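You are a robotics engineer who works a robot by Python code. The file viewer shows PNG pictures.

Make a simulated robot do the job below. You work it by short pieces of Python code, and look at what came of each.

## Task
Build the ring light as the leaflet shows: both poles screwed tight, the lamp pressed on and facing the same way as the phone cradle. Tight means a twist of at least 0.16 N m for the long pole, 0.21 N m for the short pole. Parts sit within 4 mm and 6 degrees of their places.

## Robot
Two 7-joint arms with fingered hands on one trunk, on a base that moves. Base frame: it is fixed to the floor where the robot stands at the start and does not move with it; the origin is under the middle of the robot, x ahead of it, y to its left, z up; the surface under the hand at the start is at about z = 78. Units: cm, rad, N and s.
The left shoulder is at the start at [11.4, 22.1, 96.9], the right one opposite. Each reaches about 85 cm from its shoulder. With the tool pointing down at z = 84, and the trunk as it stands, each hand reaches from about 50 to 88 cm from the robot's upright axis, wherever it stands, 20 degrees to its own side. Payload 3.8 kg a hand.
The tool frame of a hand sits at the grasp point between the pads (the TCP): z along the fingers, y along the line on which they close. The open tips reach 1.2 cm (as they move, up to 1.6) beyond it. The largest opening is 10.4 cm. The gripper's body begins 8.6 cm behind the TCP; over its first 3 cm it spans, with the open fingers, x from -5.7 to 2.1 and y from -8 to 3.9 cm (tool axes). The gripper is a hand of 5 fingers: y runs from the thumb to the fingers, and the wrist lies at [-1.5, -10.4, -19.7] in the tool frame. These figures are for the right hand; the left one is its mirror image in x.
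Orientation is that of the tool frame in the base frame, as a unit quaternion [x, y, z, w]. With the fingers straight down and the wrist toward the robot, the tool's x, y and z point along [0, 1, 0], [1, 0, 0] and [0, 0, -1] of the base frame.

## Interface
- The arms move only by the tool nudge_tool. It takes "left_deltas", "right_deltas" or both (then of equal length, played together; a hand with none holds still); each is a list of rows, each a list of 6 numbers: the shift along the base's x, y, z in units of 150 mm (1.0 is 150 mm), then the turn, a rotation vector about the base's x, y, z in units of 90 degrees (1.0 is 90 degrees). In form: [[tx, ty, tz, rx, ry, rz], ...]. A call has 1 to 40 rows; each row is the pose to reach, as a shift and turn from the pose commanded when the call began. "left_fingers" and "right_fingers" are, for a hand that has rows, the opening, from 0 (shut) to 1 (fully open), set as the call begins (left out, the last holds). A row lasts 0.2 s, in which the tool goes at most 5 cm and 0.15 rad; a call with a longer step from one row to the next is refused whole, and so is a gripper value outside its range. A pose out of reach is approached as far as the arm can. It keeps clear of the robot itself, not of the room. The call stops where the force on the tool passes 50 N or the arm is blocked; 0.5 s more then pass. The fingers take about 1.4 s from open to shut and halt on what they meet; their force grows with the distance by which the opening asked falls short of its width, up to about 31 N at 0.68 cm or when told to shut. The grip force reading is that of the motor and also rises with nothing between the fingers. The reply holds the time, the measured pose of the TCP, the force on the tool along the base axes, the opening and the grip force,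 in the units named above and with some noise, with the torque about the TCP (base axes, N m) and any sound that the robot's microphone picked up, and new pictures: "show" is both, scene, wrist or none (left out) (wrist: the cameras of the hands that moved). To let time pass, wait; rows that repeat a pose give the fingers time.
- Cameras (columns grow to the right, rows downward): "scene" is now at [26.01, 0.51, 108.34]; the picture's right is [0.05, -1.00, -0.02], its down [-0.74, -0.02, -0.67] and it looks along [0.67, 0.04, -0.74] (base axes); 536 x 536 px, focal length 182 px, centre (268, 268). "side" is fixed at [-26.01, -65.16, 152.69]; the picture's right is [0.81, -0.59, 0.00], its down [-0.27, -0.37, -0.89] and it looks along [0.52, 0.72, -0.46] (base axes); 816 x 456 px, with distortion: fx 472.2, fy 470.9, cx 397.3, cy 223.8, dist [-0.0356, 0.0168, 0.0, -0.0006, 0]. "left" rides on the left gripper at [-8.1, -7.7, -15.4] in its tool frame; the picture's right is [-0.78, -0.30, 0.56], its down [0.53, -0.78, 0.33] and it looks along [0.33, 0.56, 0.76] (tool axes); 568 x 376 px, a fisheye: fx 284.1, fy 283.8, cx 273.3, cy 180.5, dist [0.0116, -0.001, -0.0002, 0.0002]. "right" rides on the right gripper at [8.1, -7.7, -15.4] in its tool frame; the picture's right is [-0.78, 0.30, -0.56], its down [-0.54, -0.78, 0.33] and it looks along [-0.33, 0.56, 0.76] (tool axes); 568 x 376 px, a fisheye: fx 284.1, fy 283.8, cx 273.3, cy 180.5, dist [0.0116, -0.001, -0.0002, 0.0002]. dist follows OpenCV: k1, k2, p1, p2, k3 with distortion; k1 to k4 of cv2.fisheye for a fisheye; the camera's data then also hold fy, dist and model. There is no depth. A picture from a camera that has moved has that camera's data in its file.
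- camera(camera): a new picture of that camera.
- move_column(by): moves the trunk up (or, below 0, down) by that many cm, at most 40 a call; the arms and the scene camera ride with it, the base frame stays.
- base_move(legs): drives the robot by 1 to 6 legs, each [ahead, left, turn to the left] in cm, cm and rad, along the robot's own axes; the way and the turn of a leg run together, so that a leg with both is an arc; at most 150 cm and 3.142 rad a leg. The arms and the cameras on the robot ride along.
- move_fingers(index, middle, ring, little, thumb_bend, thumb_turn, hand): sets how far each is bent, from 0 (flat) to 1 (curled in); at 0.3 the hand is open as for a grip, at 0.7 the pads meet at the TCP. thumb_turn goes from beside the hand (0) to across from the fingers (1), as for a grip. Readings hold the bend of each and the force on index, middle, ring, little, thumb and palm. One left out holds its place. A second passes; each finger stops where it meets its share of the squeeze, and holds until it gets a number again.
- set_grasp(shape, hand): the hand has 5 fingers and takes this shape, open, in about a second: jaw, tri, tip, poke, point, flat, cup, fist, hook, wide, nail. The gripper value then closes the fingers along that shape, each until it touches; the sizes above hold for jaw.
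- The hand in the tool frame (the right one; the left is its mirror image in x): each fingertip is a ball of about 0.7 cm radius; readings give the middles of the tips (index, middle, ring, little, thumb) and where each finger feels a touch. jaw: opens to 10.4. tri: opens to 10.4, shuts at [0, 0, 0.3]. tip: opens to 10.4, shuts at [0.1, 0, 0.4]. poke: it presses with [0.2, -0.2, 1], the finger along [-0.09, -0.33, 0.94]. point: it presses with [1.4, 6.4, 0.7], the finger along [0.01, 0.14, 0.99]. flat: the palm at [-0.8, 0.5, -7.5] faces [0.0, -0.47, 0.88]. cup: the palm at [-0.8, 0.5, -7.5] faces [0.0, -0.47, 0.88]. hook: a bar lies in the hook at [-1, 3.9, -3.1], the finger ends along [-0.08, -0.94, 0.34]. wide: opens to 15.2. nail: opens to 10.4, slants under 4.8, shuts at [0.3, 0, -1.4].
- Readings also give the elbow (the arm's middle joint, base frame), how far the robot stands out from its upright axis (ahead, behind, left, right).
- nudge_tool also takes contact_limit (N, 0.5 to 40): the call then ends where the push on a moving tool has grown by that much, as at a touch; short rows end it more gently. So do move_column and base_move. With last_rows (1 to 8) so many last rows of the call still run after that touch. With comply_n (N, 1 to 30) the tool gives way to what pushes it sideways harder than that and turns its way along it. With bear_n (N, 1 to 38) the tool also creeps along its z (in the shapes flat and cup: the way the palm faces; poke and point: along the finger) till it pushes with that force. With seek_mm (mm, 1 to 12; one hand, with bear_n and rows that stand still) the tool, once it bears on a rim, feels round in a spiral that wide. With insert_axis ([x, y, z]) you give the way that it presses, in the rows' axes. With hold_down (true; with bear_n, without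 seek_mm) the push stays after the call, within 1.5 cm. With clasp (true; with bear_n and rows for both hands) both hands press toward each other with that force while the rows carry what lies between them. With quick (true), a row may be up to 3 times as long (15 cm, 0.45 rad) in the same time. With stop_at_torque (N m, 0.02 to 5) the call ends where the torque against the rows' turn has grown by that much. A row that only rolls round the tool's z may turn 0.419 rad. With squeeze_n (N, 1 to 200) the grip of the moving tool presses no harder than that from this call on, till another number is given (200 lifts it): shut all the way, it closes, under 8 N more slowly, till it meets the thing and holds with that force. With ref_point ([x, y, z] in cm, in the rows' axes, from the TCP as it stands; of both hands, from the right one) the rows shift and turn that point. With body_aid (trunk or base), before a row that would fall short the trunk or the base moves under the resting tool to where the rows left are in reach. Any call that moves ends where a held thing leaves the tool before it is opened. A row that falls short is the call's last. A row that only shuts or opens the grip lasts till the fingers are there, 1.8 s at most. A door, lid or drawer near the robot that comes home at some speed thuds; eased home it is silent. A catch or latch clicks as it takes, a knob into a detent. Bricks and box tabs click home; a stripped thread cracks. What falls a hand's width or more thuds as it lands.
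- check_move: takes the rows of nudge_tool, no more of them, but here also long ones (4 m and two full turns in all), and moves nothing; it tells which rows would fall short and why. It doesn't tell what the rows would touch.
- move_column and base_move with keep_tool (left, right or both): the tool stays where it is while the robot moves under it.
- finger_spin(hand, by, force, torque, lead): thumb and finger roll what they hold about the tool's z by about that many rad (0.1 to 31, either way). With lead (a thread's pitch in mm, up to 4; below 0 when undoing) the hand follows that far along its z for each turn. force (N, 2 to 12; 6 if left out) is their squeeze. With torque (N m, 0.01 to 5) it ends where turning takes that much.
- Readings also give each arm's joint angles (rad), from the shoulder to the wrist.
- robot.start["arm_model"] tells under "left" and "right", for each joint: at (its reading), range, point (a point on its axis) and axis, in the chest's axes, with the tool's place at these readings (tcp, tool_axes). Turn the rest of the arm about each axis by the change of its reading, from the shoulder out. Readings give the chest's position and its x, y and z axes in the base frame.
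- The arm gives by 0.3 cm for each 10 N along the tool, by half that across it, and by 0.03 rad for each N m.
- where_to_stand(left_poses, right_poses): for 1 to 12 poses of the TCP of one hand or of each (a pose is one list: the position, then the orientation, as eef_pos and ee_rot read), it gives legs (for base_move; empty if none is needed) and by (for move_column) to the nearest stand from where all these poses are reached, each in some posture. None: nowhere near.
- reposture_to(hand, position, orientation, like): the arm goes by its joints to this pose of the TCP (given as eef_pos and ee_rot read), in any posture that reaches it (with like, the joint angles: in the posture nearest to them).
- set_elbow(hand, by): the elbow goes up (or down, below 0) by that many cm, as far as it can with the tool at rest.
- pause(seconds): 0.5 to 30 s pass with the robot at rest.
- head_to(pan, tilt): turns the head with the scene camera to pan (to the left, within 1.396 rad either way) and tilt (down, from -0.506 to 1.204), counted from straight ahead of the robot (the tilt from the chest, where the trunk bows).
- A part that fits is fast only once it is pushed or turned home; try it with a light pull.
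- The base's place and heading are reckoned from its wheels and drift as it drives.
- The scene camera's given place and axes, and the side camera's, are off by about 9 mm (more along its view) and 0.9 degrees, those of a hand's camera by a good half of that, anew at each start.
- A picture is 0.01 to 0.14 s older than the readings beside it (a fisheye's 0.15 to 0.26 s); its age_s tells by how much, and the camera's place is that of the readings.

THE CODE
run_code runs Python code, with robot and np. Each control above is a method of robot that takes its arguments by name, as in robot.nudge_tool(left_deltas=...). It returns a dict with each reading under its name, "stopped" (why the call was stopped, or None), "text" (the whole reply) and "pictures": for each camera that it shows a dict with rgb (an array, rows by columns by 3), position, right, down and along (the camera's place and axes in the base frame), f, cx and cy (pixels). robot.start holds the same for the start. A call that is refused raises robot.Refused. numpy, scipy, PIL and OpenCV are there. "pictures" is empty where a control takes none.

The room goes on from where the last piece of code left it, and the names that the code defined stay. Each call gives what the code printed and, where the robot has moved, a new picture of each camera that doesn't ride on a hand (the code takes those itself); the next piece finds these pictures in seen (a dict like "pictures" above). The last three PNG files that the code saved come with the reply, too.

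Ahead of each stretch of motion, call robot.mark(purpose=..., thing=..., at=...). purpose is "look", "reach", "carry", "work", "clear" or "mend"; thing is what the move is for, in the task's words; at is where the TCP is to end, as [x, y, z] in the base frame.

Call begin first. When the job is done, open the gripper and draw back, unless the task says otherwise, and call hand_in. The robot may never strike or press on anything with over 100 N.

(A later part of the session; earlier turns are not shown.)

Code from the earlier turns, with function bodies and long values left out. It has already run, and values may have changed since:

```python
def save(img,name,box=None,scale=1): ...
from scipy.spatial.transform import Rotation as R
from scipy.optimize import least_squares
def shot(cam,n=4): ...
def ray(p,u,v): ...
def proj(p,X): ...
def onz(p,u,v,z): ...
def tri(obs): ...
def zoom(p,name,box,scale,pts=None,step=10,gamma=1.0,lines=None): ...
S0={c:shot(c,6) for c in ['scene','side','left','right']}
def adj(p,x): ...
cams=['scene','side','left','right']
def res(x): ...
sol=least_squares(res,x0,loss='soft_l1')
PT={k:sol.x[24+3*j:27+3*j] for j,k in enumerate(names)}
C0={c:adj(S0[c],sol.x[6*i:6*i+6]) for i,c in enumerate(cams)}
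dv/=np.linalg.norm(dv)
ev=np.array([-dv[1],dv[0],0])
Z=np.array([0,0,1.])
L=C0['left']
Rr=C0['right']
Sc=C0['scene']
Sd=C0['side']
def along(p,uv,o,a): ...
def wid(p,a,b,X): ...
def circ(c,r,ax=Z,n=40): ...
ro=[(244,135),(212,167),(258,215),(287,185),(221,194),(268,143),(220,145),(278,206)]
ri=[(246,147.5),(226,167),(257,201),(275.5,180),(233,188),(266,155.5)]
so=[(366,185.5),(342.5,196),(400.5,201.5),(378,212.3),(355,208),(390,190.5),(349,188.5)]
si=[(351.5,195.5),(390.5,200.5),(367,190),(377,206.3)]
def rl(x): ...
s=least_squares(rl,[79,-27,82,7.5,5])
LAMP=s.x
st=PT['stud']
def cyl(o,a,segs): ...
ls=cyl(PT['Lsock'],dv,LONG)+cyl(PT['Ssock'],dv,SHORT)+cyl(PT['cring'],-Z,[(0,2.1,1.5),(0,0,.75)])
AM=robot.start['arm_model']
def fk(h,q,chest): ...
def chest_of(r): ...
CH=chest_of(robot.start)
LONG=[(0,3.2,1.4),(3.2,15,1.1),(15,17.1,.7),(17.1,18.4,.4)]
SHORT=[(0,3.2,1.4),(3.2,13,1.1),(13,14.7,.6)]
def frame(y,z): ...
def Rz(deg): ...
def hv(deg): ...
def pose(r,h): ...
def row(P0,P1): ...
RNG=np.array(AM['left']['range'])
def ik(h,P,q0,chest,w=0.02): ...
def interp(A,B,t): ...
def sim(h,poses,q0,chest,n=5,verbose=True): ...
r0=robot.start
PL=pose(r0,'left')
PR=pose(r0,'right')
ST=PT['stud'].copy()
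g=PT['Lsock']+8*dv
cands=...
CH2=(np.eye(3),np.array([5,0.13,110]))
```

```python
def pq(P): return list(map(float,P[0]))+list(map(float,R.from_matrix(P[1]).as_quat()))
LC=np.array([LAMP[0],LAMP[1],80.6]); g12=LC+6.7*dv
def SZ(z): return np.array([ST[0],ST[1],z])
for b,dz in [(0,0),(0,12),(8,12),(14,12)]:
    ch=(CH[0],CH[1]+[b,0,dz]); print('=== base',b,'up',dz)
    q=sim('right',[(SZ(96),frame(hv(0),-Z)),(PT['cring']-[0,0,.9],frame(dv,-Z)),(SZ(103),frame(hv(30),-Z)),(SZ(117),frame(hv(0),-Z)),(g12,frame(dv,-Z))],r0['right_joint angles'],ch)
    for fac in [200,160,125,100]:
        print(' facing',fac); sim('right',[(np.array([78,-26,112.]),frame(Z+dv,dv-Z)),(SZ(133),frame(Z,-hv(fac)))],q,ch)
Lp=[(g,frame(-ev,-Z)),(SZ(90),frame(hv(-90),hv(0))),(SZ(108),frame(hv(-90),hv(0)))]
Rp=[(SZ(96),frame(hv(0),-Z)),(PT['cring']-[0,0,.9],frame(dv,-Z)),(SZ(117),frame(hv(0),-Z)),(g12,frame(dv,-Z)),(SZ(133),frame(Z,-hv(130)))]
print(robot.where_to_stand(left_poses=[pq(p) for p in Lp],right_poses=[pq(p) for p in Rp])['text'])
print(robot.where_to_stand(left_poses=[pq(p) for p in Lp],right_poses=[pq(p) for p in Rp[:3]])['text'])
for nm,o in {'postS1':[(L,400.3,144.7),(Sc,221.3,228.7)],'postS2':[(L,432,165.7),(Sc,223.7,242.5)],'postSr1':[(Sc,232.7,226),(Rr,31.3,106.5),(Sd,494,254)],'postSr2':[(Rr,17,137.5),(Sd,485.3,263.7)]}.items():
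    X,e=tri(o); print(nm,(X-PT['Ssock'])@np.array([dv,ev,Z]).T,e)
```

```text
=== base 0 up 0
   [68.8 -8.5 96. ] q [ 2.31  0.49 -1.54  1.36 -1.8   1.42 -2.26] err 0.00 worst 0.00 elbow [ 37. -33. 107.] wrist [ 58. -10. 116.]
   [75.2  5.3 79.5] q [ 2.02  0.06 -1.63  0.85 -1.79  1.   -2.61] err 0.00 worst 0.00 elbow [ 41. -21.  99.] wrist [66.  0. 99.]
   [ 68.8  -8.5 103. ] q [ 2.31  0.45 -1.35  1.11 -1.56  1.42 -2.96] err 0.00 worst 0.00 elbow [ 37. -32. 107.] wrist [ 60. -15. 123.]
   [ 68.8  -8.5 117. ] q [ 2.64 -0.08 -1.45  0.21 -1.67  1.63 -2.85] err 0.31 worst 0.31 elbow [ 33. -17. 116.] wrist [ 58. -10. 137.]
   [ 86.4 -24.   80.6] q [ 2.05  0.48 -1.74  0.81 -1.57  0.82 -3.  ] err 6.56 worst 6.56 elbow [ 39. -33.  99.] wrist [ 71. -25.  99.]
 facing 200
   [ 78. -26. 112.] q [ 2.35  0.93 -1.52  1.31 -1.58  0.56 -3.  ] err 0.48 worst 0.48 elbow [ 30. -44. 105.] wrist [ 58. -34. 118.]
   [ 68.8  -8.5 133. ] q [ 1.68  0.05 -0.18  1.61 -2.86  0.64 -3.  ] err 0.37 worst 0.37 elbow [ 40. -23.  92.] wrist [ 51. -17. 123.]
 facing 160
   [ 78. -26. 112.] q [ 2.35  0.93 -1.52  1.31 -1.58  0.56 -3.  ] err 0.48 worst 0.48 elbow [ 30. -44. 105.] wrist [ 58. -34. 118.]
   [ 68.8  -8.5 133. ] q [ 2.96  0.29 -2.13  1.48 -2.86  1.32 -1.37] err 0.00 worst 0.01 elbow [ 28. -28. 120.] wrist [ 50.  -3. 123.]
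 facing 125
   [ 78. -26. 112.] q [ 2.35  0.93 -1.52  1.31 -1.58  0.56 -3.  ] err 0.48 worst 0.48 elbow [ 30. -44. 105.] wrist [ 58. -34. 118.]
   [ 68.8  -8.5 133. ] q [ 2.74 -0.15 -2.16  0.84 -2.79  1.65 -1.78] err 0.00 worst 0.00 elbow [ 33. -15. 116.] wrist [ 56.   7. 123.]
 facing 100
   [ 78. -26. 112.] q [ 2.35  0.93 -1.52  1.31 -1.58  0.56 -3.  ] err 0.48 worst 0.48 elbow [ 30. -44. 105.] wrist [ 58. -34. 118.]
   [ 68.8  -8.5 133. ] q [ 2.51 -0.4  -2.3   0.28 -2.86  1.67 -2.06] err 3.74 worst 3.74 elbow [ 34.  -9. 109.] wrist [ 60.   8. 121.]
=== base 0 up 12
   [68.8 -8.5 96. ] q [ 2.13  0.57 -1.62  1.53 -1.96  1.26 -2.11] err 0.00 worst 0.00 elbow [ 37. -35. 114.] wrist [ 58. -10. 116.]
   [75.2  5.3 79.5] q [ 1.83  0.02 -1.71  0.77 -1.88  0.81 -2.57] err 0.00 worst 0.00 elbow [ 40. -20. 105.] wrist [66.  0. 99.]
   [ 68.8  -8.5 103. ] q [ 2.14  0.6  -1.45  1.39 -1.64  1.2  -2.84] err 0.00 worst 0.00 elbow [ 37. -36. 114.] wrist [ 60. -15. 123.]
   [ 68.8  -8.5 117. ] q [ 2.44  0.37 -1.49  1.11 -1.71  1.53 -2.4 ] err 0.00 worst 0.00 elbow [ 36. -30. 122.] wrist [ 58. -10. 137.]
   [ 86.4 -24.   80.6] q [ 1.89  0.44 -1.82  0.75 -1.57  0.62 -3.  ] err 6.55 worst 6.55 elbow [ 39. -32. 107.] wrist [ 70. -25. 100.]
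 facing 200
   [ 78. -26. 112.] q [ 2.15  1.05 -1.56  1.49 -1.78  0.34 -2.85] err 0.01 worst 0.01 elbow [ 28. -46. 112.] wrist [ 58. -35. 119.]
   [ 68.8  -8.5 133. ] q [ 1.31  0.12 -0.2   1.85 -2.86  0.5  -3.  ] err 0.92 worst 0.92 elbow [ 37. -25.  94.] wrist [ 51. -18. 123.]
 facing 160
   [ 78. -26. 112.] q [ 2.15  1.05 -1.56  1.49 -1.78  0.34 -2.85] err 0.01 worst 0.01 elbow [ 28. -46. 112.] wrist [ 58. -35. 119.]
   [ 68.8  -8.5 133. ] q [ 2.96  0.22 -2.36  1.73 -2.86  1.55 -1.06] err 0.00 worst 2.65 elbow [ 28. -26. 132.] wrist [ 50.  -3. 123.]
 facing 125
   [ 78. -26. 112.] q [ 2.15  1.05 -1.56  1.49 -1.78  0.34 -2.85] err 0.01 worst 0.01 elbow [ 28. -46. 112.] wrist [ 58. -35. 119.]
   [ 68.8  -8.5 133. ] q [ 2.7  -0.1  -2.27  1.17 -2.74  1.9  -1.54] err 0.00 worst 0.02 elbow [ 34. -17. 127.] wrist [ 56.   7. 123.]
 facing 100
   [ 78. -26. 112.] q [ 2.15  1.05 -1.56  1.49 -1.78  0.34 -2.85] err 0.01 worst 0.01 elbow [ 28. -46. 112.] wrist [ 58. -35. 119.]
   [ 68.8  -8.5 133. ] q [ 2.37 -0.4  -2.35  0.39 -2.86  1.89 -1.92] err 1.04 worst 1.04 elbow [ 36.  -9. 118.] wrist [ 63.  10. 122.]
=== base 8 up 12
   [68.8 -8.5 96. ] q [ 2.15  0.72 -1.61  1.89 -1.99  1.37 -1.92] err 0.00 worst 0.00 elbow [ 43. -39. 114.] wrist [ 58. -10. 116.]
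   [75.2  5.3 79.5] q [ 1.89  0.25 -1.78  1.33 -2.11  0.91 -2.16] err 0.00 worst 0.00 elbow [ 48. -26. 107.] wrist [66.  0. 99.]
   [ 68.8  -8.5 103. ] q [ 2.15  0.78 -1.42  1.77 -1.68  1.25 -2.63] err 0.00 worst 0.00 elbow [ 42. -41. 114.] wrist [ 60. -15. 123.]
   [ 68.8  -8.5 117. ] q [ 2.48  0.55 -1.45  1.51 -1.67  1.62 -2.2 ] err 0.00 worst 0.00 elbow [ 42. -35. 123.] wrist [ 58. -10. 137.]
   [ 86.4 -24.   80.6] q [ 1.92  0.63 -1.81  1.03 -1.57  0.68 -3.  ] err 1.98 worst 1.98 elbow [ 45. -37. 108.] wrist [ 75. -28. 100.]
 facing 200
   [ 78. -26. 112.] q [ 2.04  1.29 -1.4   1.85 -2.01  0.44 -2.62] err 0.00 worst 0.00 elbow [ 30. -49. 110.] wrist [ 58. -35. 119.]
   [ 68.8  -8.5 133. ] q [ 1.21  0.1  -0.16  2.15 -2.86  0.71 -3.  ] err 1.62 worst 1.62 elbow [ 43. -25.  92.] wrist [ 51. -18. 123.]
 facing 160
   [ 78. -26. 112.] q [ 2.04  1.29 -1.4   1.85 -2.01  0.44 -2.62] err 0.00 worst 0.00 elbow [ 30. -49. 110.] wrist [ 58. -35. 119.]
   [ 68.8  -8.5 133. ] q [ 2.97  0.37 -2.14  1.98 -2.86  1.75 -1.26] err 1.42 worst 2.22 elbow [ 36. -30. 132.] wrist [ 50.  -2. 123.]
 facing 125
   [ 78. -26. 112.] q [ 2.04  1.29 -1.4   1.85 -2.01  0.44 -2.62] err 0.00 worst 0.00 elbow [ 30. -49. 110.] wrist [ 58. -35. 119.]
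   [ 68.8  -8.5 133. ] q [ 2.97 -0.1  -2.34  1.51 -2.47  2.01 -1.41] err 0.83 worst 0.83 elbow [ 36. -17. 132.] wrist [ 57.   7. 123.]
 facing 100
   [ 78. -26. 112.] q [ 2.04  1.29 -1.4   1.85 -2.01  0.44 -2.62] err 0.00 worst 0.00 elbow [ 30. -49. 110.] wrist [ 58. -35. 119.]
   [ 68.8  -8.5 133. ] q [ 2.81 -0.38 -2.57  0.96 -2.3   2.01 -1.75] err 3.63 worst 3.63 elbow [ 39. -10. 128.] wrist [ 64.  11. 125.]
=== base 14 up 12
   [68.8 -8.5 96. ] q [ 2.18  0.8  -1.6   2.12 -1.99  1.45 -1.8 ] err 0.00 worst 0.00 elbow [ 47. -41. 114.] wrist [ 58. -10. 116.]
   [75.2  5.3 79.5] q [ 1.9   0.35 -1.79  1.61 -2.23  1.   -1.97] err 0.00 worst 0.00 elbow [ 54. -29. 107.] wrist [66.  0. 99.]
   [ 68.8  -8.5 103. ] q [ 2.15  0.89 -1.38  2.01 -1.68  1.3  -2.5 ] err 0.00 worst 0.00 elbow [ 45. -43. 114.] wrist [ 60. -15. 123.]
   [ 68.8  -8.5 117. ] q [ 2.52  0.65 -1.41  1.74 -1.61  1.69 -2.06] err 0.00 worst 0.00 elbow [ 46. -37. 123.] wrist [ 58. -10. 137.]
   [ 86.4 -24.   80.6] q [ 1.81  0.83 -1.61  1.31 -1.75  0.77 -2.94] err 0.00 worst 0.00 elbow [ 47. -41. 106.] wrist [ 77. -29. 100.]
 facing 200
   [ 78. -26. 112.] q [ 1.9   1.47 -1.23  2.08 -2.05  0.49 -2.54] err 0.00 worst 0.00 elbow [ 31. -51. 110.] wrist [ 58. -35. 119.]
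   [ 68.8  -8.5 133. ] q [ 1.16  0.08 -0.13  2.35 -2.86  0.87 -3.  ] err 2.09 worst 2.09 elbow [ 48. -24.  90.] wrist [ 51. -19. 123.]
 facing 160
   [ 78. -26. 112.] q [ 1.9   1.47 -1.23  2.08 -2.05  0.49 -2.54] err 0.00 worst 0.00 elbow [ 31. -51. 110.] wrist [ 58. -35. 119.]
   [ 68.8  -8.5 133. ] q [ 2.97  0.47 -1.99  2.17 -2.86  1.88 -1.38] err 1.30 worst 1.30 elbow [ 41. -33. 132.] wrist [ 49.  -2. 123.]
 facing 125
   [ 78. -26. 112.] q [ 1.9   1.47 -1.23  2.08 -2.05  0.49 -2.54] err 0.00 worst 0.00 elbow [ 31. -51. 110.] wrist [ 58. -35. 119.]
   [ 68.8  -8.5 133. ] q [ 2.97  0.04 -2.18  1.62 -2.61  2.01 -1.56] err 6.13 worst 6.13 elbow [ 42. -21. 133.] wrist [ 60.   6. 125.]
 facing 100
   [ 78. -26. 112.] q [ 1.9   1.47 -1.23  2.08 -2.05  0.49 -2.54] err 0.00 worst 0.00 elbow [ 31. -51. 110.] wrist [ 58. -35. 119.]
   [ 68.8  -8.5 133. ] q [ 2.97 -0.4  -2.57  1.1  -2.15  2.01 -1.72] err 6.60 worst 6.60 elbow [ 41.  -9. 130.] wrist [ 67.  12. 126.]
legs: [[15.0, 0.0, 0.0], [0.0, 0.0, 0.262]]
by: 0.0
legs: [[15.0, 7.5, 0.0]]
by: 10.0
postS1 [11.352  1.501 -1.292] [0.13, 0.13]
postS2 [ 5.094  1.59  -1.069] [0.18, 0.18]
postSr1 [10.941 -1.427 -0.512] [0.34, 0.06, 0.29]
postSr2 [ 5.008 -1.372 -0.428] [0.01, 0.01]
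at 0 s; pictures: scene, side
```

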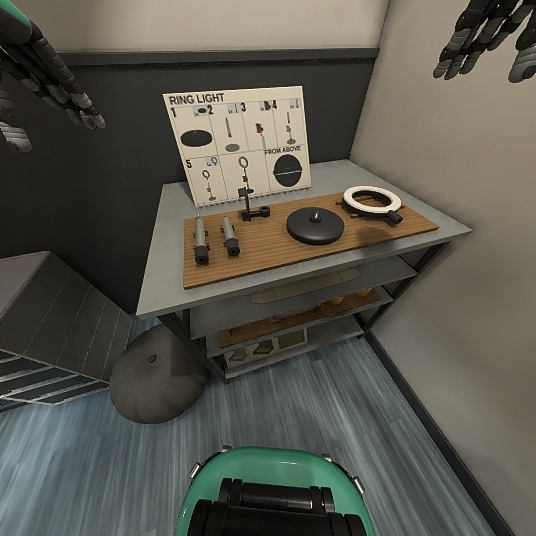

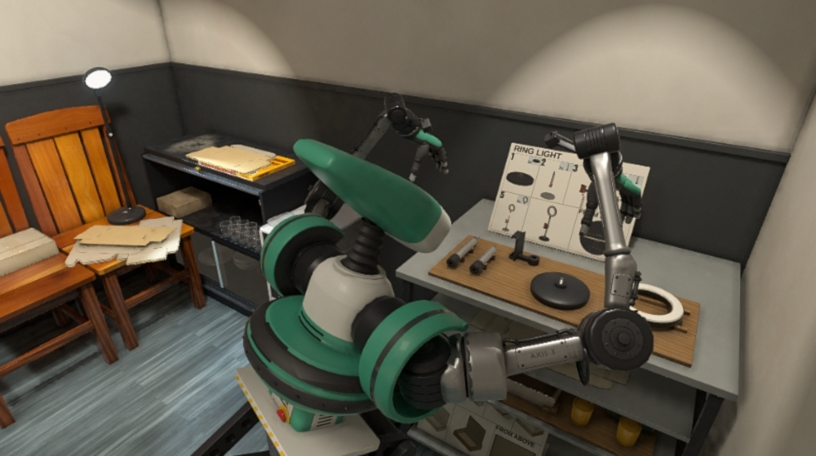

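```python
qs=np.array(r0['right_joint angles']); qf=qs.copy(); qf[4]+=np.pi; qf[5]*=-1; qf[6]+=np.pi
print(fk('right',qf,CH)[0])
g7=LC+6.7*hv(178)
Rg=frame(hv(-2),-Z)
Rlamp0=np.stack([-ev,dv,Z],1)   # lamp frame: y up along neck->centre, z face normal
def lampR(fac): return np.stack([np.cross(Z,hv(fac)),Z,hv(fac)],1)
for b,dz in [(0,6),(0,10),(-4,10)]:
    ch=(CH[0],CH[1]+[b,0,dz]); print('=== base',b,'up',dz)
    q=sim('right',[(SZ(108),frame(hv(50),-Z)),(SZ(96),frame(hv(50),-Z)),(SZ(96),frame(hv(-20),-Z)),(PT['cring']-[0,0,.9],frame(dv,-Z)),(SZ(103),frame(hv(110),-Z)),(SZ(97),frame(hv(110),-Z)),(SZ(117),frame(hv(50),-Z)),(SZ(110),frame(hv(-20),-Z)),(g7,Rg)],qf,ch)
    for fac in [200,170]:
        Rt=lampR(fac)@Rlamp0.T
        print(' facing',fac); sim('right',[(g7+15*Z,Rg),(SZ(125)+Rt@(g7-LC),Rt@Rg)],q,ch)
    print('left'); sim('left',[(g,frame(-ev,-Z)),(g+12*Z,frame(-ev,-Z)),(SZ(90),frame(hv(-120),hv(-30))),(SZ(108),frame(hv(-140),hv(-50)))],r0['left_joint angles'],ch)
ch=(CH[0],CH[1]+[0,0,10])
for tgt in [(SZ(112),frame(hv(50),-Z)),(SZ(118),frame(hv(20),-Z))]:
    qt=sim('right',[tgt],qf,ch)
    ps=np.array([fk('right',qs+(qt-qs)*t,ch)[0] for t in np.linspace(0,1,11)]); print(ps)
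```

```text
[ 58.175 -20.571 108.312]
=== base 0 up 6
   [ 68.8  -8.5 108. ] q [ 2.2   0.4  -1.17  0.97  1.65 -1.48 -0.24] err 0.00 worst 0.00 elbow [ 38. -31. 111.] wrist [ 63. -17. 128.]
   [68.8 -8.5 96. ] q [ 1.96  0.55 -1.19  1.27  1.57 -1.3  -0.17] err 0.00 worst 0.00 elbow [ 38. -35. 104.] wrist [ 63. -17. 116.]
   [68.8 -8.5 96. ] q [ 2.18  0.44 -1.53  1.41  1.13 -1.57  1.28] err 0.00 worst 0.00 elbow [ 38. -32. 110.] wrist [ 58.  -6. 116.]
   [75.2  5.3 79.5] q [ 1.79  0.05 -1.38  0.84  1.03 -1.02  0.5 ] err 0.00 worst 0.00 elbow [ 40. -21.  99.] wrist [66.  0. 99.]
   [ 68.8  -8.5 103. ] q [ 2.21  0.03 -1.06  0.19  1.79 -1.92 -1.52] err 2.70 worst 2.70 elbow [ 39. -20. 112.] wrist [ 71. -18. 122.]
   [68.8 -8.5 97. ] q [ 2.12  0.03 -1.08  0.19  1.78 -1.87 -1.57] err 1.40 worst 2.41 elbow [ 40. -20. 109.] wrist [ 72. -18. 117.]
   [ 68.8  -8.5 117. ] q [ 2.44  0.11 -1.12  0.39  1.62 -1.64 -0.46] err 0.01 worst 0.55 elbow [ 37. -23. 118.] wrist [ 63. -17. 137.]
   [ 68.8  -8.5 110. ] q [ 2.42  0.29 -1.49  1.07  1.28 -1.69  1.06] err 0.00 worst 0.00 elbow [ 37. -27. 116.] wrist [ 58.  -6. 130.]
   [ 73.4 -26.   80.6] q [ 1.75  0.82 -1.34  1.37  1.04 -1.08  0.65] err 0.00 worst 0.00 elbow [ 33. -41.  99.] wrist [ 63. -27. 100.]
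 facing 200
   [ 73.4 -26.   95.6] q [ 1.98  0.76 -1.24  1.29  1.16 -1.35  0.53] err 0.00 worst 0.00 elbow [ 35. -40. 105.] wrist [ 63. -27. 115.]
   [ 67.9  -6.2 118.8] q [ 1.4   0.53 -0.79  1.97 -0.64 -0.89  1.71] err 0.00 worst 0.00 elbow [ 35. -35.  91.] wrist [ 49. -11. 109.]
 facing 170
   [ 73.4 -26.   95.6] q [ 1.98  0.76 -1.24  1.29  1.16 -1.35  0.53] err 0.00 worst 0.00 elbow [ 35. -40. 105.] wrist [ 63. -27. 115.]
   [ 69.2  -6.  118.8] q [ 1.57  0.27 -1.    1.73 -0.92 -1.41  1.55] err 0.00 worst 0.00 elbow [ 39. -27.  94.] wrist [ 50.  -0. 109.]
left
   [61.  20.2 80.6] q [ 1.52  0.95 -1.06  1.56  1.74 -1.22 -0.74] err 0.00 worst 0.00 elbow [29. 45. 96.] wrist [ 59.  31. 100.]
   [61.  20.2 92.6] q [ 1.79  0.93 -1.08  1.52  1.84 -1.41 -0.64] err 0.00 worst 0.00 elbow [ 31.  44. 101.] wrist [ 59.  31. 112.]
   [68.8 -8.5 90. ] q [ 1.09  0.32 -0.71  1.56  1.69 -0.56 -2.48] err 0.00 worst 0.00 elbow [32. 30. 83.] wrist [57. 10. 91.]
   [ 68.8  -8.5 108. ] q [ 1.48  0.14 -0.47  1.25  1.84 -1.14 -2.44] err 0.00 worst 0.00 elbow [39. 25. 92.] wrist [ 64.  13. 109.]
=== base 0 up 10
   [ 68.8  -8.5 108. ] q [ 2.12  0.47 -1.18  1.1   1.63 -1.42 -0.2 ] err 0.00 worst 0.00 elbow [ 38. -33. 113.] wrist [ 63. -17. 128.]
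   [68.8 -8.5 96. ] q [ 1.87  0.57 -1.19  1.32  1.53 -1.24 -0.17] err 0.00 worst 0.00 elbow [ 37. -36. 106.] wrist [ 63. -17. 116.]
   [68.8 -8.5 96. ] q [ 2.1   0.46 -1.52  1.45  1.06 -1.54  1.32] err 0.00 worst 0.00 elbow [ 39. -32. 111.] wrist [ 58.  -6. 116.]
   [75.2  5.3 79.5] q [ 1.72  0.03 -1.37  0.8   0.98 -0.96  0.5 ] err 0.00 worst 0.00 elbow [ 40. -20. 101.] wrist [66.  0. 99.]
   [ 68.8  -8.5 103. ] q [ 2.15  0.03 -1.08  0.19  1.79 -1.89 -1.56] err 1.79 worst 1.79 elbow [ 40. -20. 114.] wrist [ 72. -18. 122.]
   [68.8 -8.5 97. ] q [ 2.06  0.03 -1.08  0.2   1.76 -1.83 -1.61] err 0.79 worst 1.55 elbow [ 40. -20. 111.] wrist [ 73. -18. 117.]
   [ 68.8  -8.5 117. ] q [ 2.32  0.29 -1.17  0.75  1.67 -1.56 -0.31] err 0.00 worst 0.01 elbow [ 38. -28. 118.] wrist [ 63. -17. 137.]
   [ 68.8  -8.5 110. ] q [ 2.36  0.35 -1.51  1.2   1.26 -1.65  1.14] err 0.00 worst 0.00 elbow [ 37. -29. 119.] wrist [ 58.  -6. 130.]
   [ 73.4 -26.   80.6] q [ 1.67  0.81 -1.34  1.35  0.99 -1.02  0.67] err 0.00 worst 0.00 elbow [ 33. -41. 101.] wrist [ 63. -27. 100.]
 facing 200
   [ 73.4 -26.   95.6] q [ 1.88  0.78 -1.22  1.34  1.11 -1.3   0.56] err 0.00 worst 0.00 elbow [ 34. -41. 107.] wrist [ 63. -27. 115.]
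   [ 67.9  -6.2 118.8] q [ 1.27  0.52 -0.77  1.99 -0.77 -0.85  1.77] err 0.00 worst 0.00 elbow [ 33. -35.  92.] wrist [ 49. -11. 109.]
 facing 170
   [ 73.4 -26.   95.6] q [ 1.88  0.78 -1.22  1.34  1.11 -1.3   0.56] err 0.00 worst 0.00 elbow [ 34. -41. 107.] wrist [ 63. -27. 115.]
   [ 69.2  -6.  118.8] q [ 1.46  0.27 -0.99  1.74 -1.02 -1.39  1.59] err 0.00 worst 0.00 elbow [ 38. -27.  95.] wrist [ 50.  -0. 109.]
left
   [61.  20.2 80.6] q [ 1.43  0.94 -1.05  1.54  1.71 -1.16 -0.78] err 0.00 worst 0.00 elbow [29. 44. 99.] wrist [ 59.  31. 100.]
   [61.  20.2 92.6] q [ 1.68  0.94 -1.05  1.55  1.8  -1.35 -0.66] err 0.00 worst 0.00 elbow [ 30.  44. 103.] wrist [ 59.  31. 112.]
   [68.8 -8.5 90. ] q [ 0.99  0.26 -0.65  1.5   1.71 -0.6  -2.64] err 0.00 worst 0.00 elbow [30. 28. 85.] wrist [57. 10. 91.]
   [ 68.8  -8.5 108. ] q [ 1.39  0.14 -0.46  1.27  1.83 -1.14 -2.51] err 0.00 worst 0.00 elbow [38. 25. 94.] wrist [ 64.  13. 109.]
=== base -4 up 10
   [ 68.8  -8.5 108. ] q [ 2.14  0.3  -1.16  0.77  1.6  -1.43 -0.37] err 0.00 worst 0.00 elbow [ 35. -28. 114.] wrist [ 63. -17. 128.]
   [68.8 -8.5 96. ] q [ 1.89  0.44 -1.16  1.05  1.52 -1.26 -0.31] err 0.00 worst 0.00 elbow [ 35. -32. 107.] wrist [ 63. -17. 116.]
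   [68.8 -8.5 96. ] q [ 2.05  0.36 -1.47  1.23  1.01 -1.5   1.2 ] err 0.00 worst 0.00 elbow [ 36. -29. 110.] wrist [ 58.  -6. 116.]
   [75.2  5.3 79.5] q [ 1.78 -0.26 -1.26  0.2   1.1  -0.83  0.14] err 0.71 worst 0.71 elbow [ 35. -12. 103.] wrist [65.  0. 99.]
   [ 68.8  -8.5 103. ] q [ 2.14  0.03 -1.06  0.19  1.76 -1.83 -1.58] err 4.96 worst 4.96 elbow [ 36. -20. 114.] wrist [ 68. -19. 122.]
   [68.8 -8.5 97. ] q [ 2.05  0.03 -1.08  0.19  1.75 -1.77 -1.63] err 4.00 worst 4.73 elbow [ 36. -20. 111.] wrist [ 69. -18. 116.]
   [ 68.8  -8.5 117. ] q [ 2.38  0.02 -1.    0.2   1.48 -1.56 -0.59] err 0.90 worst 2.90 elbow [ 33. -20. 121.] wrist [ 62. -18. 136.]
   [ 68.8  -8.5 110. ] q [ 2.31  0.22 -1.45  0.94  1.18 -1.61  1.  ] err 0.00 worst 0.00 elbow [ 35. -25. 118.] wrist [ 58.  -6. 130.]
   [ 73.4 -26.   80.6] q [ 1.68  0.65 -1.29  1.09  1.02 -0.99  0.54] err 0.00 worst 0.00 elbow [ 32. -37. 101.] wrist [ 63. -27. 100.]
 facing 200
   [ 73.4 -26.   95.6] q [ 1.89  0.63 -1.18  1.07  1.08 -1.27  0.44] err 0.00 worst 0.00 elbow [ 33. -37. 107.] wrist [ 63. -27. 115.]
   [ 67.9  -6.2 118.8] q [ 1.26  0.4  -0.69  1.83 -0.83 -0.71  1.77] err 0.00 worst 0.00 elbow [ 30. -32.  91.] wrist [ 49. -11. 109.]
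 facing 170
   [ 73.4 -26.   95.6] q [ 1.89  0.63 -1.18  1.07  1.08 -1.27  0.44] err 0.00 worst 0.00 elbow [ 33. -37. 107.] wrist [ 63. -27. 115.]
   [ 69.2  -6.  118.8] q [ 1.52  0.24 -1.01  1.57 -1.01 -1.34  1.69] err 0.00 worst 0.00 elbow [ 34. -26.  96.] wrist [ 50.  -0. 109.]
left
   [61.  20.2 80.6] q [ 1.49  0.81 -1.05  1.33  1.7  -1.21 -0.87] err 0.00 worst 0.00 elbow [28. 42. 98.] wrist [ 59.  31. 100.]
   [61.  20.2 92.6] q [ 1.73  0.82 -1.08  1.34  1.78 -1.38 -0.75] err 0.00 worst 0.00 elbow [ 29.  42. 104.] wrist [ 59.  31. 112.]
   [68.8 -8.5 90. ] q [ 1.07  0.15 -0.57  1.29  1.74 -0.7  -2.76] err 0.00 worst 0.00 elbow [28. 25. 86.] wrist [57. 10. 91.]
   [ 68.8  -8.5 108. ] q [ 1.52  0.07 -0.44  0.99  1.86 -1.2  -2.64] err 0.00 worst 0.00 elbow [35. 23. 97.] wrist [ 64.  13. 109.]
   [ 68.8  -8.5 112. ] q [ 2.2   0.4  -1.17  0.97  1.65 -1.48 -0.24] err 0.00 worst 0.00 elbow [ 38. -31. 115.] wrist [ 63. -17. 132.]
[[ 58.188 -20.576 118.309]
 [ 58.052  -9.554 120.746]
 [ 55.618  -1.262 127.622]
 [ 54.459   1.754 137.545]
 [ 57.374  -0.67  146.874]
 [ 64.62   -6.41  151.502]
 [ 73.689 -12.236 149.052]
 [ 80.678 -15.421 140.186]
 [ 82.377 -14.967 128.292]
 [ 77.859 -11.885 117.781]
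 [ 68.773  -8.509 112.   ]]
   [ 68.8  -8.5 118. ] q [ 2.37  0.34 -1.26  0.96  1.45 -1.54  0.3 ] err 0.00 worst 0.00 elbow [ 37. -29. 119.] wrist [ 59. -13. 138.]
[[ 58.188 -20.576 118.309]
 [ 58.329  -9.265 121.397]
 [ 56.012  -0.616 128.673]
 [ 54.612   2.899 138.761]
 [ 56.844   1.126 148.305]
 [ 63.104  -3.965 153.569]
 [ 71.25   -9.451 152.352]
 [ 77.841 -12.887 145.089]
 [ 79.964 -13.288 134.564]
 [ 76.581 -11.272 124.515]
 [ 68.773  -8.509 117.999]]
at 0 s; pictures: none, as the robot has not moved
```

```python
def brief(r,hs=('left','right')):
    print('t',r['time_s'],'stopped',r['stopped'])
    for h in hs:
        print(h,r[h+'_eef_pos'],r[h+'_ee_rot'],'F',r[h+'_wrist_force'],'T',r[h+'_torque'],'gap',r[h+'_finger_gap'],'grip',r[h+'_grip_force'],'\n   ff',r[h+'_finger forces'],'q',r[h+'_joint angles'],'elbow',r[h+'_elbow'])
robot.mark(purpose='reach',thing='long pole',at=[61.7,20.4,80.6])
r=robot.move_column(by=10,keep_tool='left')
print(r['text'])
r=robot.set_grasp(shape='tri',hand='left')
print(r['text'])
```

```text
time_s: 2.2
left_eef_pos: [54.21, 29.01, 104.04]
left_ee_rot: [0.707, 0.707, -0.002, 0.0]
left_wrist_force: [-0.5, -0.9, 0.6]
left_torque: [-0.05, 0.0, -0.02]
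left_finger_gap: 10.4
left_grip_force: 0.1
left_shape: jaw
left_bend: [0.3, 0.3, 0.3, 0.3, 0.3, 0.97]
left_finger forces: [0.1, 0.0, 0.1, 0.1, 0.0, 0.0]
left_fingertips: [[-0.56, 5.78, 0.28], [1.04, 5.85, 0.33], [2.74, 6.04, 0.06], [4.31, 5.76, -1.9], [-0.01, -5.83, 0.18]]
left_joint angles: [1.37, 1.068, -0.63, 1.918, 1.145, -1.669, 0.606]
left_elbow: [22.26, 46.72, 105.35]
right_eef_pos: [58.13, -20.8, 118.16]
right_ee_rot: [0.707, 0.707, -0.002, 0.0]
right_wrist_force: [0.9, 0.1, -0.5]
right_torque: [0.0, -0.02, 0.02]
right_finger_gap: 10.37
right_grip_force: 0.0
right_shape: jaw
right_bend: [0.3, 0.3, 0.3, 0.3, 0.3, 0.97]
right_finger forces: [0.0, 0.1, 0.1, 0.0, 0.0, 0.1]
right_fingertips: [[0.71, 5.85, 0.31], [-1.11, 5.9, 0.38], [-2.83, 5.83, 0.02], [-4.28, 5.71, -1.82], [-0.02, -5.96, 0.25]]
right_joint angles: [2.039, 0.717, -1.061, 1.47, -1.887, 1.782, -2.499]
right_elbow: [29.48, -39.39, 116.98]
trunk travel left (down, up): [-17.5, 28.1]
robot x, y, heading: [0.02, 0.08, 0.001]
stands out: [65.8, 31.6, 54.7, 47.2]
chest position: [2.98, 0.04, 109.95]
chest axes: [[0.9786, 0.0, -0.2059], [0.0, 1.0, 0.0], [0.2059, 0.0, 0.9786]]
head pan, tilt: [0.049, 0.456]
time_s: 3.1
left_eef_pos: [54.22, 28.99, 104.06]
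left_ee_rot: [0.707, 0.707, -0.002, 0.0]
left_wrist_force: [0.7, -0.6, 0.5]
left_torque: [0.0, -0.02, 0.03]
left_finger_gap: 10.21
left_grip_force: 0.1
left_shape: tri
left_bend: [0.31, 0.3, 0.94, 0.93, 0.3, 0.97]
left_finger forces: [0.0, 0.1, 0.0, 0.0, 0.0, 0.0]
left_fingertips: [[-0.82, 5.79, 0.3], [0.86, 5.98, 0.47], [2.42, -0.66, -5.37], [3.71, -0.94, -5.67], [0.0, -6.05, 0.19]]
left_joint angles: [1.372, 1.066, -0.63, 1.92, 1.145, -1.67, 0.606]
left_elbow: [22.2, 46.81, 105.31]
right_eef_pos: [58.23, -20.82, 118.24]
right_ee_rot: [0.707, 0.707, -0.001, 0.0]
right_wrist_force: [-0.2, 0.4, -0.3]
right_torque: [-0.02, -0.02, -0.01]
right_finger_gap: 10.37
right_grip_force: 0.0
right_shape: jaw
right_bend: [0.3, 0.3, 0.3, 0.3, 0.3, 0.97]
right_finger forces: [0.1, 0.0, 0.0, 0.1, 0.1, 0.0]
right_fingertips: [[0.71, 5.85, 0.31], [-1.11, 5.9, 0.38], [-2.83, 5.83, 0.02], [-4.28, 5.71, -1.82], [-0.02, -5.96, 0.25]]
right_joint angles: [2.04, 0.717, -1.059, 1.47, -1.887, 1.782, -2.498]
right_elbow: [29.55, -39.04, 116.7]
trunk travel left (down, up): [-17.5, 28.1]
robot x, y, heading: [0.02, 0.08, 0.001]
stands out: [65.8, 31.6, 54.7, 47.2]
chest position: [3.0, 0.04, 109.95]
chest axes: [[0.9785, 0.0, -0.2061], [0.0, 1.0, 0.0], [0.2061, 0.0, 0.9785]]
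head pan, tilt: [0.049, 0.456]
at 3 s; pictures: scene, side
```

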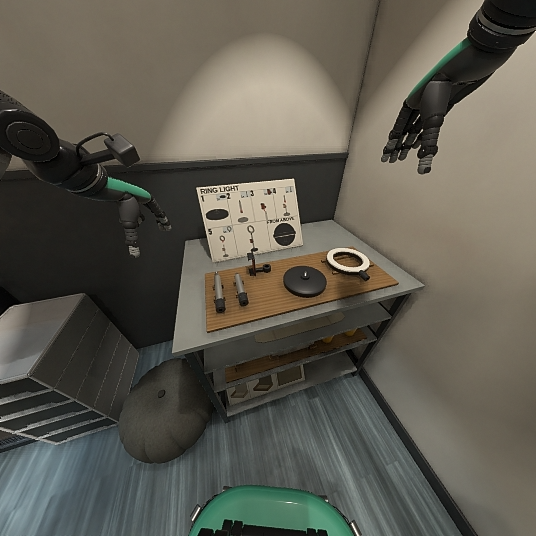

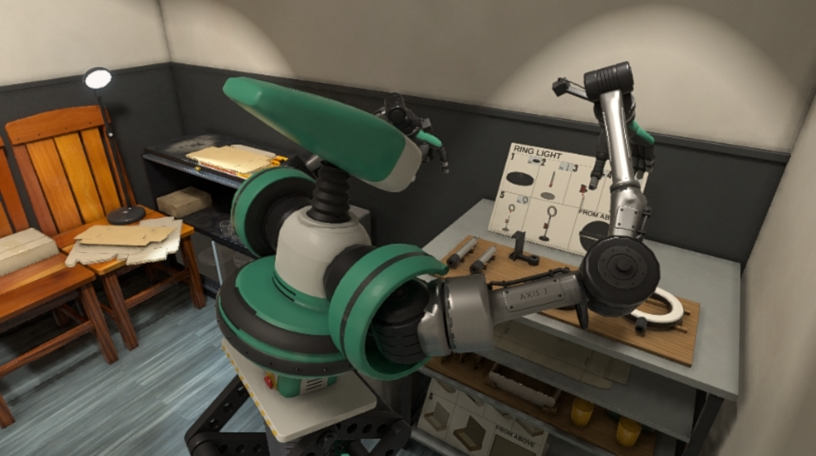

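```python
S1={c:shot(c,5) for c in ['scene','side','left','right']}
def camR(p): return np.stack([p['right'],p['down'],p['along']],1)
MOUNT={c:(camR(S0[c]).T@sol.x[6*i:6*i+3],camR(S0[c]).T@sol.x[6*i+3:6*i+6]) for i,c in enumerate(cams)}
def cal(p,c):
    Rc=camR(p); return adj(p,np.concatenate([Rc@MOUNT[c][0],Rc@MOUNT[c][1]]))
C1={c:cal(S1[c],c) for c in S1}
print(S1['scene']['position'],S1['scene']['along'])
for nm,a,b in [('pouf button',(152,358),(161,394)),('base FL',(228,449),(225,489)),('base FR',(328,456),(324,491)),('leg',(225,383),(226,421))]:
    print(nm,tri([(Sc,*a),(C1['scene'],*b)]))
print('pouf edge',[onz(C1['scene'],*uv,12) for uv in [(160,463),(190,452),(210,420)]])
print('base front',[onz(C1['scene'],*uv,z) for uv in [(275,486),(196,520)] for z in (15,30)])
CH1=chest_of(r)
for b in [9,12]:
    ch=(CH1[0],CH1[1]+[b,0,0]); print('=== base',b)
    q=sim('right',[(SZ(108),frame(hv(50),-Z)),(PT['cring']-[0,0,.9],frame(dv,-Z)),(SZ(103),frame(hv(100),-Z)),(SZ(97),frame(hv(100),-Z)),(SZ(117),frame(hv(50),-Z)),(g7,Rg)],qf,ch)
    for fac in [190,165]:
        Rt=lampR(fac)@Rlamp0.T
        print(' facing',fac); sim('right',[(g7+15*Z,Rg),(SZ(125)+Rt@(g7-LC),Rt@Rg)],q,ch)
    for az in [-15,-30,-45]:
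        print('left',az); sim('left',[(g,frame(-ev,-Z)),(g+12*Z,frame(-ev,-Z)),(SZ(91),frame(hv(az-90),hv(az))),(SZ(108),frame(hv(az-90),hv(az)))],r['left_joint angles'],ch)
zoom(C1['scene'],'a.png',(195,235,405,335),6,gamma=0.7,pts=proj(C1['scene'],np.array(list(PT.values()))))
```

```text
[ 19.33   0.51 122.85] [ 0.786  0.044 -0.616]
pouf button (array([46.573, 51.7  , 28.388]), [0.13, 0.13])
base FL (array([21.425, 17.737, 15.544]), [0.64, 0.64])
base FR (array([ 22.573, -15.152,  33.   ]), [0.22, 0.22])
leg (array([42.899, 24.438,  7.607]), [0.02, 0.02])
pouf edge [array([26.842, 47.858, 12.   ]), array([30.76 , 36.572, 12.   ]), array([41.943, 31.281, 12.   ])]
base front [array([23.364, -0.322, 15.   ]), array([22.857, -0.153, 30.   ]), array([14.171, 26.876, 15.   ]), array([14.942, 23.26 , 30.   ])]
=== base 9
   [ 68.8  -8.5 108. ] q [ 1.94  0.63 -1.25  1.41  1.68 -1.35 -0.06] err 0.00 worst 0.00 elbow [ 41. -37. 114.] wrist [ 63. -17. 128.]
   [75.2  5.3 79.5] q [ 1.48  0.17 -1.41  1.12  0.86 -1.02  0.7 ] err 0.00 worst 0.00 elbow [ 44. -24. 101.] wrist [66.  0. 99.]
   [ 68.8  -8.5 103. ] q [ 1.83  0.41 -1.18  0.95  1.97 -1.67 -1.09] err 0.00 worst 0.00 elbow [ 44. -31. 112.] wrist [ 72. -19. 123.]
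   [68.8 -8.5 97. ] q [ 1.74  0.46 -1.24  1.04  1.97 -1.56 -1.13] err 0.00 worst 0.00 elbow [ 43. -33. 109.] wrist [ 72. -19. 117.]
   [ 68.8  -8.5 117. ] q [ 2.12  0.51 -1.24  1.17  1.75 -1.49 -0.11] err 0.00 worst 0.00 elbow [ 41. -34. 119.] wrist [ 63. -17. 137.]
   [ 73.4 -26.   80.6] q [ 1.41  0.93 -1.33  1.57  0.91 -1.02  0.79] err 0.00 worst 0.00 elbow [ 35. -44. 103.] wrist [ 63. -27. 100.]
 facing 190
   [ 73.4 -26.   95.6] q [ 1.67  0.93 -1.25  1.59  1.11 -1.29  0.69] err 0.00 worst 0.00 elbow [ 35. -44. 108.] wrist [ 63. -27. 115.]
   [ 68.3  -6.  118.8] q [ 1.14  0.54 -0.95  2.11 -0.87 -1.19  1.72] err 0.00 worst 0.00 elbow [ 38. -35.  95.] wrist [ 48.  -7. 109.]
 facing 165
   [ 73.4 -26.   95.6] q [ 1.67  0.93 -1.25  1.59  1.11 -1.29  0.69] err 0.00 worst 0.00 elbow [ 35. -44. 108.] wrist [ 63. -27. 115.]
   [ 69.4  -6.1 118.8] q [ 1.15  0.21 -0.96  1.84 -1.19 -1.47  1.47] err 0.00 worst 0.00 elbow [ 40. -26.  93.] wrist [ 51.   1. 109.]
left -15
   [61.  20.2 80.6] q [ 1.09  1.05 -0.96  1.74  1.66 -1.11 -0.73] err 0.00 worst 0.00 elbow [ 30.  46. 100.] wrist [ 59.  31. 100.]
   [61.  20.2 92.6] q [ 1.36  1.07 -0.97  1.77  1.78 -1.3  -0.61] err 0.00 worst 0.00 elbow [ 31.  47. 104.] wrist [ 59.  31. 112.]
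   [68.8 -8.5 91. ] q [ 0.88  0.49 -1.04  1.81  0.16 -0.21 -0.92] err 0.00 worst 0.00 elbow [34. 34. 89.] wrist [52.  7. 92.]
   [ 68.8  -8.5 108. ] q [ 1.29  0.54 -1.04  1.95  0.51 -0.51 -0.89] err 0.00 worst 0.00 elbow [40. 35. 98.] wrist [ 52.   7. 109.]
left -30
   [61.  20.2 80.6] q [ 1.09  1.05 -0.96  1.74  1.66 -1.11 -0.73] err 0.00 worst 0.00 elbow [ 30.  46. 100.] wrist [ 59.  31. 100.]
   [61.  20.2 92.6] q [ 1.36  1.07 -0.97  1.77  1.78 -1.3  -0.61] err 0.00 worst 0.00 elbow [ 31.  47. 104.] wrist [ 59.  31. 112.]
   [68.8 -8.5 91. ] q [ 1.42  0.64 -1.61  1.68  0.85  0.23 -1.18] err 0.00 worst 0.00 elbow [ 39.  37. 100.] wrist [57. 10. 92.]
   [ 68.8  -8.5 108. ] q [ 1.85  0.7  -1.64  1.83  0.74  0.06 -0.69] err 0.00 worst 0.00 elbow [ 40.  39. 111.] wrist [ 57.  10. 109.]
left -45
   [61.  20.2 80.6] q [ 1.09  1.05 -0.96  1.74  1.66 -1.11 -0.73] err 0.00 worst 0.00 elbow [ 30.  46. 100.] wrist [ 59.  31. 100.]
   [61.  20.2 92.6] q [ 1.36  1.07 -0.97  1.77  1.78 -1.3  -0.61] err 0.00 worst 0.00 elbow [ 31.  47. 104.] wrist [ 59.  31. 112.]
   [68.8 -8.5 91. ] q [ 0.75  0.19 -0.49  1.47  1.79 -0.99 -2.79] err 0.00 worst 0.00 elbow [33. 26. 86.] wrist [62. 13. 92.]
   [ 68.8  -8.5 108. ] q [ 1.04  0.24 -0.5   1.61  1.71 -0.97 -2.34] err 0.00 worst 0.00 elbow [39. 28. 92.] wrist [ 62.  13. 109.]
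=== base 12
   [ 68.8  -8.5 108. ] q [ 1.94  0.71 -1.25  1.56  1.68 -1.35  0.02] err 0.00 worst 0.00 elbow [ 42. -39. 114.] wrist [ 63. -17. 128.]
   [75.2  5.3 79.5] q [ 1.47  0.25 -1.43  1.3   0.82 -1.07  0.81] err 0.00 worst 0.00 elbow [ 47. -26. 101.] wrist [66.  0. 99.]
   [ 68.8  -8.5 103. ] q [ 1.8   0.52 -1.17  1.17  1.99 -1.62 -0.99] err 0.00 worst 0.00 elbow [ 46. -34. 111.] wrist [ 72. -19. 123.]
   [68.8 -8.5 97. ] q [ 1.72  0.57 -1.24  1.25  1.99 -1.51 -1.03] err 0.00 worst 0.00 elbow [ 45. -35. 109.] wrist [ 72. -19. 117.]
   [ 68.8  -8.5 117. ] q [ 2.12  0.59 -1.24  1.33  1.77 -1.49 -0.02] err 0.00 worst 0.00 elbow [ 43. -36. 119.] wrist [ 63. -17. 137.]
   [ 73.4 -26.   80.6] q [ 1.4   1.02 -1.34  1.71  0.89 -1.04  0.86] err 0.00 worst 0.00 elbow [ 36. -45. 103.] wrist [ 63. -27. 100.]
 facing 190
   [ 73.4 -26.   95.6] q [ 1.66  1.02 -1.25  1.73  1.12 -1.31  0.74] err 0.00 worst 0.00 elbow [ 37. -46. 108.] wrist [ 63. -27. 115.]
   [ 68.3  -6.  118.8] q [ 1.12  0.57 -0.97  2.21 -0.86 -1.25  1.68] err 0.00 worst 0.00 elbow [ 40. -36.  95.] wrist [ 48.  -7. 109.]
 facing 165
   [ 73.4 -26.   95.6] q [ 1.66  1.02 -1.25  1.73  1.12 -1.31  0.74] err 0.00 worst 0.00 elbow [ 37. -46. 108.] wrist [ 63. -27. 115.]
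   [ 69.4  -6.1 118.8] q [ 1.08  0.2  -0.95  1.95 -1.23 -1.48  1.39] err 0.00 worst 0.00 elbow [ 42. -26.  92.] wrist [ 51.   1. 109.]
left -15
   [61.  20.2 80.6] q [ 1.03  1.14 -0.95  1.87  1.67 -1.06 -0.69] err 0.00 worst 0.00 elbow [ 31.  48. 101.] wrist [ 59.  31. 100.]
   [61.  20.2 92.6] q [ 1.29  1.15 -0.91  1.9   1.79 -1.28 -0.56] err 0.00 worst 0.00 elbow [ 32.  48. 104.] wrist [ 59.  31. 112.]
   [68.8 -8.5 91. ] q [ 0.82  0.52 -1.03  1.92  0.05 -0.26 -0.84] err 0.00 worst 0.00 elbow [35. 35. 88.] wrist [52.  7. 92.]
   [ 68.8  -8.5 108. ] q [ 1.24  0.55 -1.02  2.07  0.44 -0.58 -0.84] err 0.00 worst 0.00 elbow [42. 35. 97.] wrist [ 52.   7. 109.]
left -30
   [61.  20.2 80.6] q [ 1.03  1.14 -0.95  1.87  1.67 -1.06 -0.69] err 0.00 worst 0.00 elbow [ 31.  48. 101.] wrist [ 59.  31. 100.]
   [61.  20.2 92.6] q [ 1.29  1.15 -0.91  1.9   1.79 -1.28 -0.56] err 0.00 worst 0.00 elbow [ 32.  48. 104.] wrist [ 59.  31. 112.]
   [68.8 -8.5 91. ] q [ 1.28  0.69 -1.47  1.8   0.77  0.13 -1.2 ] err 0.00 worst 0.00 elbow [40. 38. 98.] wrist [57. 10. 92.]
   [ 68.8  -8.5 108. ] q [ 1.73  0.75 -1.5   1.95  0.94 -0.05 -0.97] err 0.00 worst 0.00 elbow [ 42.  40. 108.] wrist [ 57.  10. 109.]
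left -45
   [61.  20.2 80.6] q [ 1.03  1.14 -0.95  1.87  1.67 -1.06 -0.69] err 0.00 worst 0.00 elbow [ 31.  48. 101.] wrist [ 59.  31. 100.]
   [61.  20.2 92.6] q [ 1.29  1.15 -0.91  1.9   1.79 -1.28 -0.56] err 0.00 worst 0.00 elbow [ 32.  48. 104.] wrist [ 59.  31. 112.]
   [68.8 -8.5 91. ] q [ 0.67  0.25 -0.51  1.61  1.77 -0.94 -2.74] err 0.00 worst 0.00 elbow [34. 28. 85.] wrist [62. 13. 92.]
   [ 68.8  -8.5 108. ] q [ 0.98  0.29 -0.51  1.75  1.68 -0.94 -2.26] err 0.00 worst 0.00 elbow [41. 29. 91.] wrist [ 62.  13. 109.]
at 3 s; pictures: a.png
```

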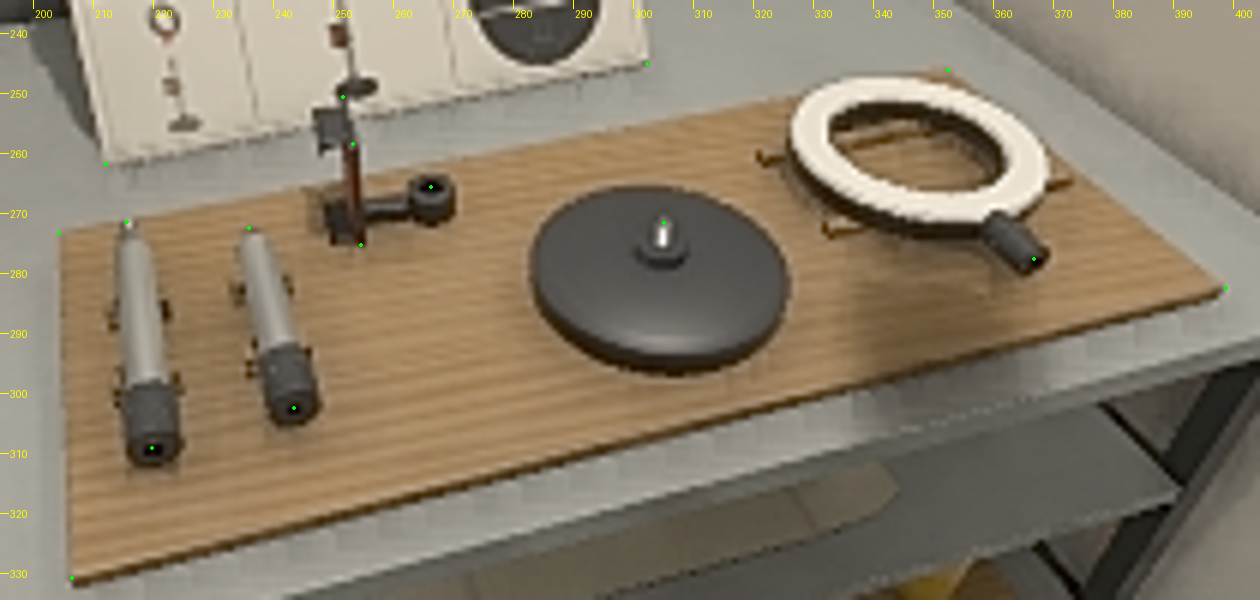

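```python
robot.mark(purpose='reach',thing='long pole',at=[61.7,20.4,80.6])
r=robot.base_move(legs=[[9,0,0]])
brief(r); print(r['robot x, y, heading'],r['chest position'])
S2={c:shot(c,5) for c in ['scene','side','left','right']}
C2={c:cal(S2[c],c) for c in S2}
allp=np.array(list(PT.values()))
zoom(C2['scene'],'a.png',(190,245,425,365),5,gamma=0.7,pts=proj(C2['scene'],allp))
zoom(C2['left'],'b.png',(360,40,568,320),4,gamma=0.7,pts=proj(C2['left'],allp))
zoom(C2['right'],'c.png',(0,80,300,320),4,gamma=0.7,pts=proj(C2['right'],allp))
```

```text
t 4.7 stopped None
left [63.1, 28.98, 104.21] [0.707, 0.707, 0.0, 0.001] F [-0.7, 0.5, 0.5] T [-0.01, 0.02, -0.04] gap 10.21 grip 0.1 
   ff [0.0, 0.0, 0.0, 0.0, 0.0, 0.1] q [1.372, 1.066, -0.63, 1.918, 1.147, -1.67, 0.606] elbow [31.41, 46.82, 105.25]
right [67.15, -20.77, 118.22] [0.707, 0.708, 0.001, 0.001] F [-0.9, -0.3, 0.2] T [0.01, 0.0, -0.04] gap 10.37 grip 0.1 
   ff [0.0, 0.0, 0.0, 0.0, 0.1, 0.0] q [2.04, 0.717, -1.059, 1.47, -1.887, 1.782, -2.499] elbow [38.42, -39.3, 116.86]
[9.2, -0.43, -0.001] [11.92, 0.03, 109.99]
at 5 s; pictures: scene, side, a.png, b.png, c.png
```

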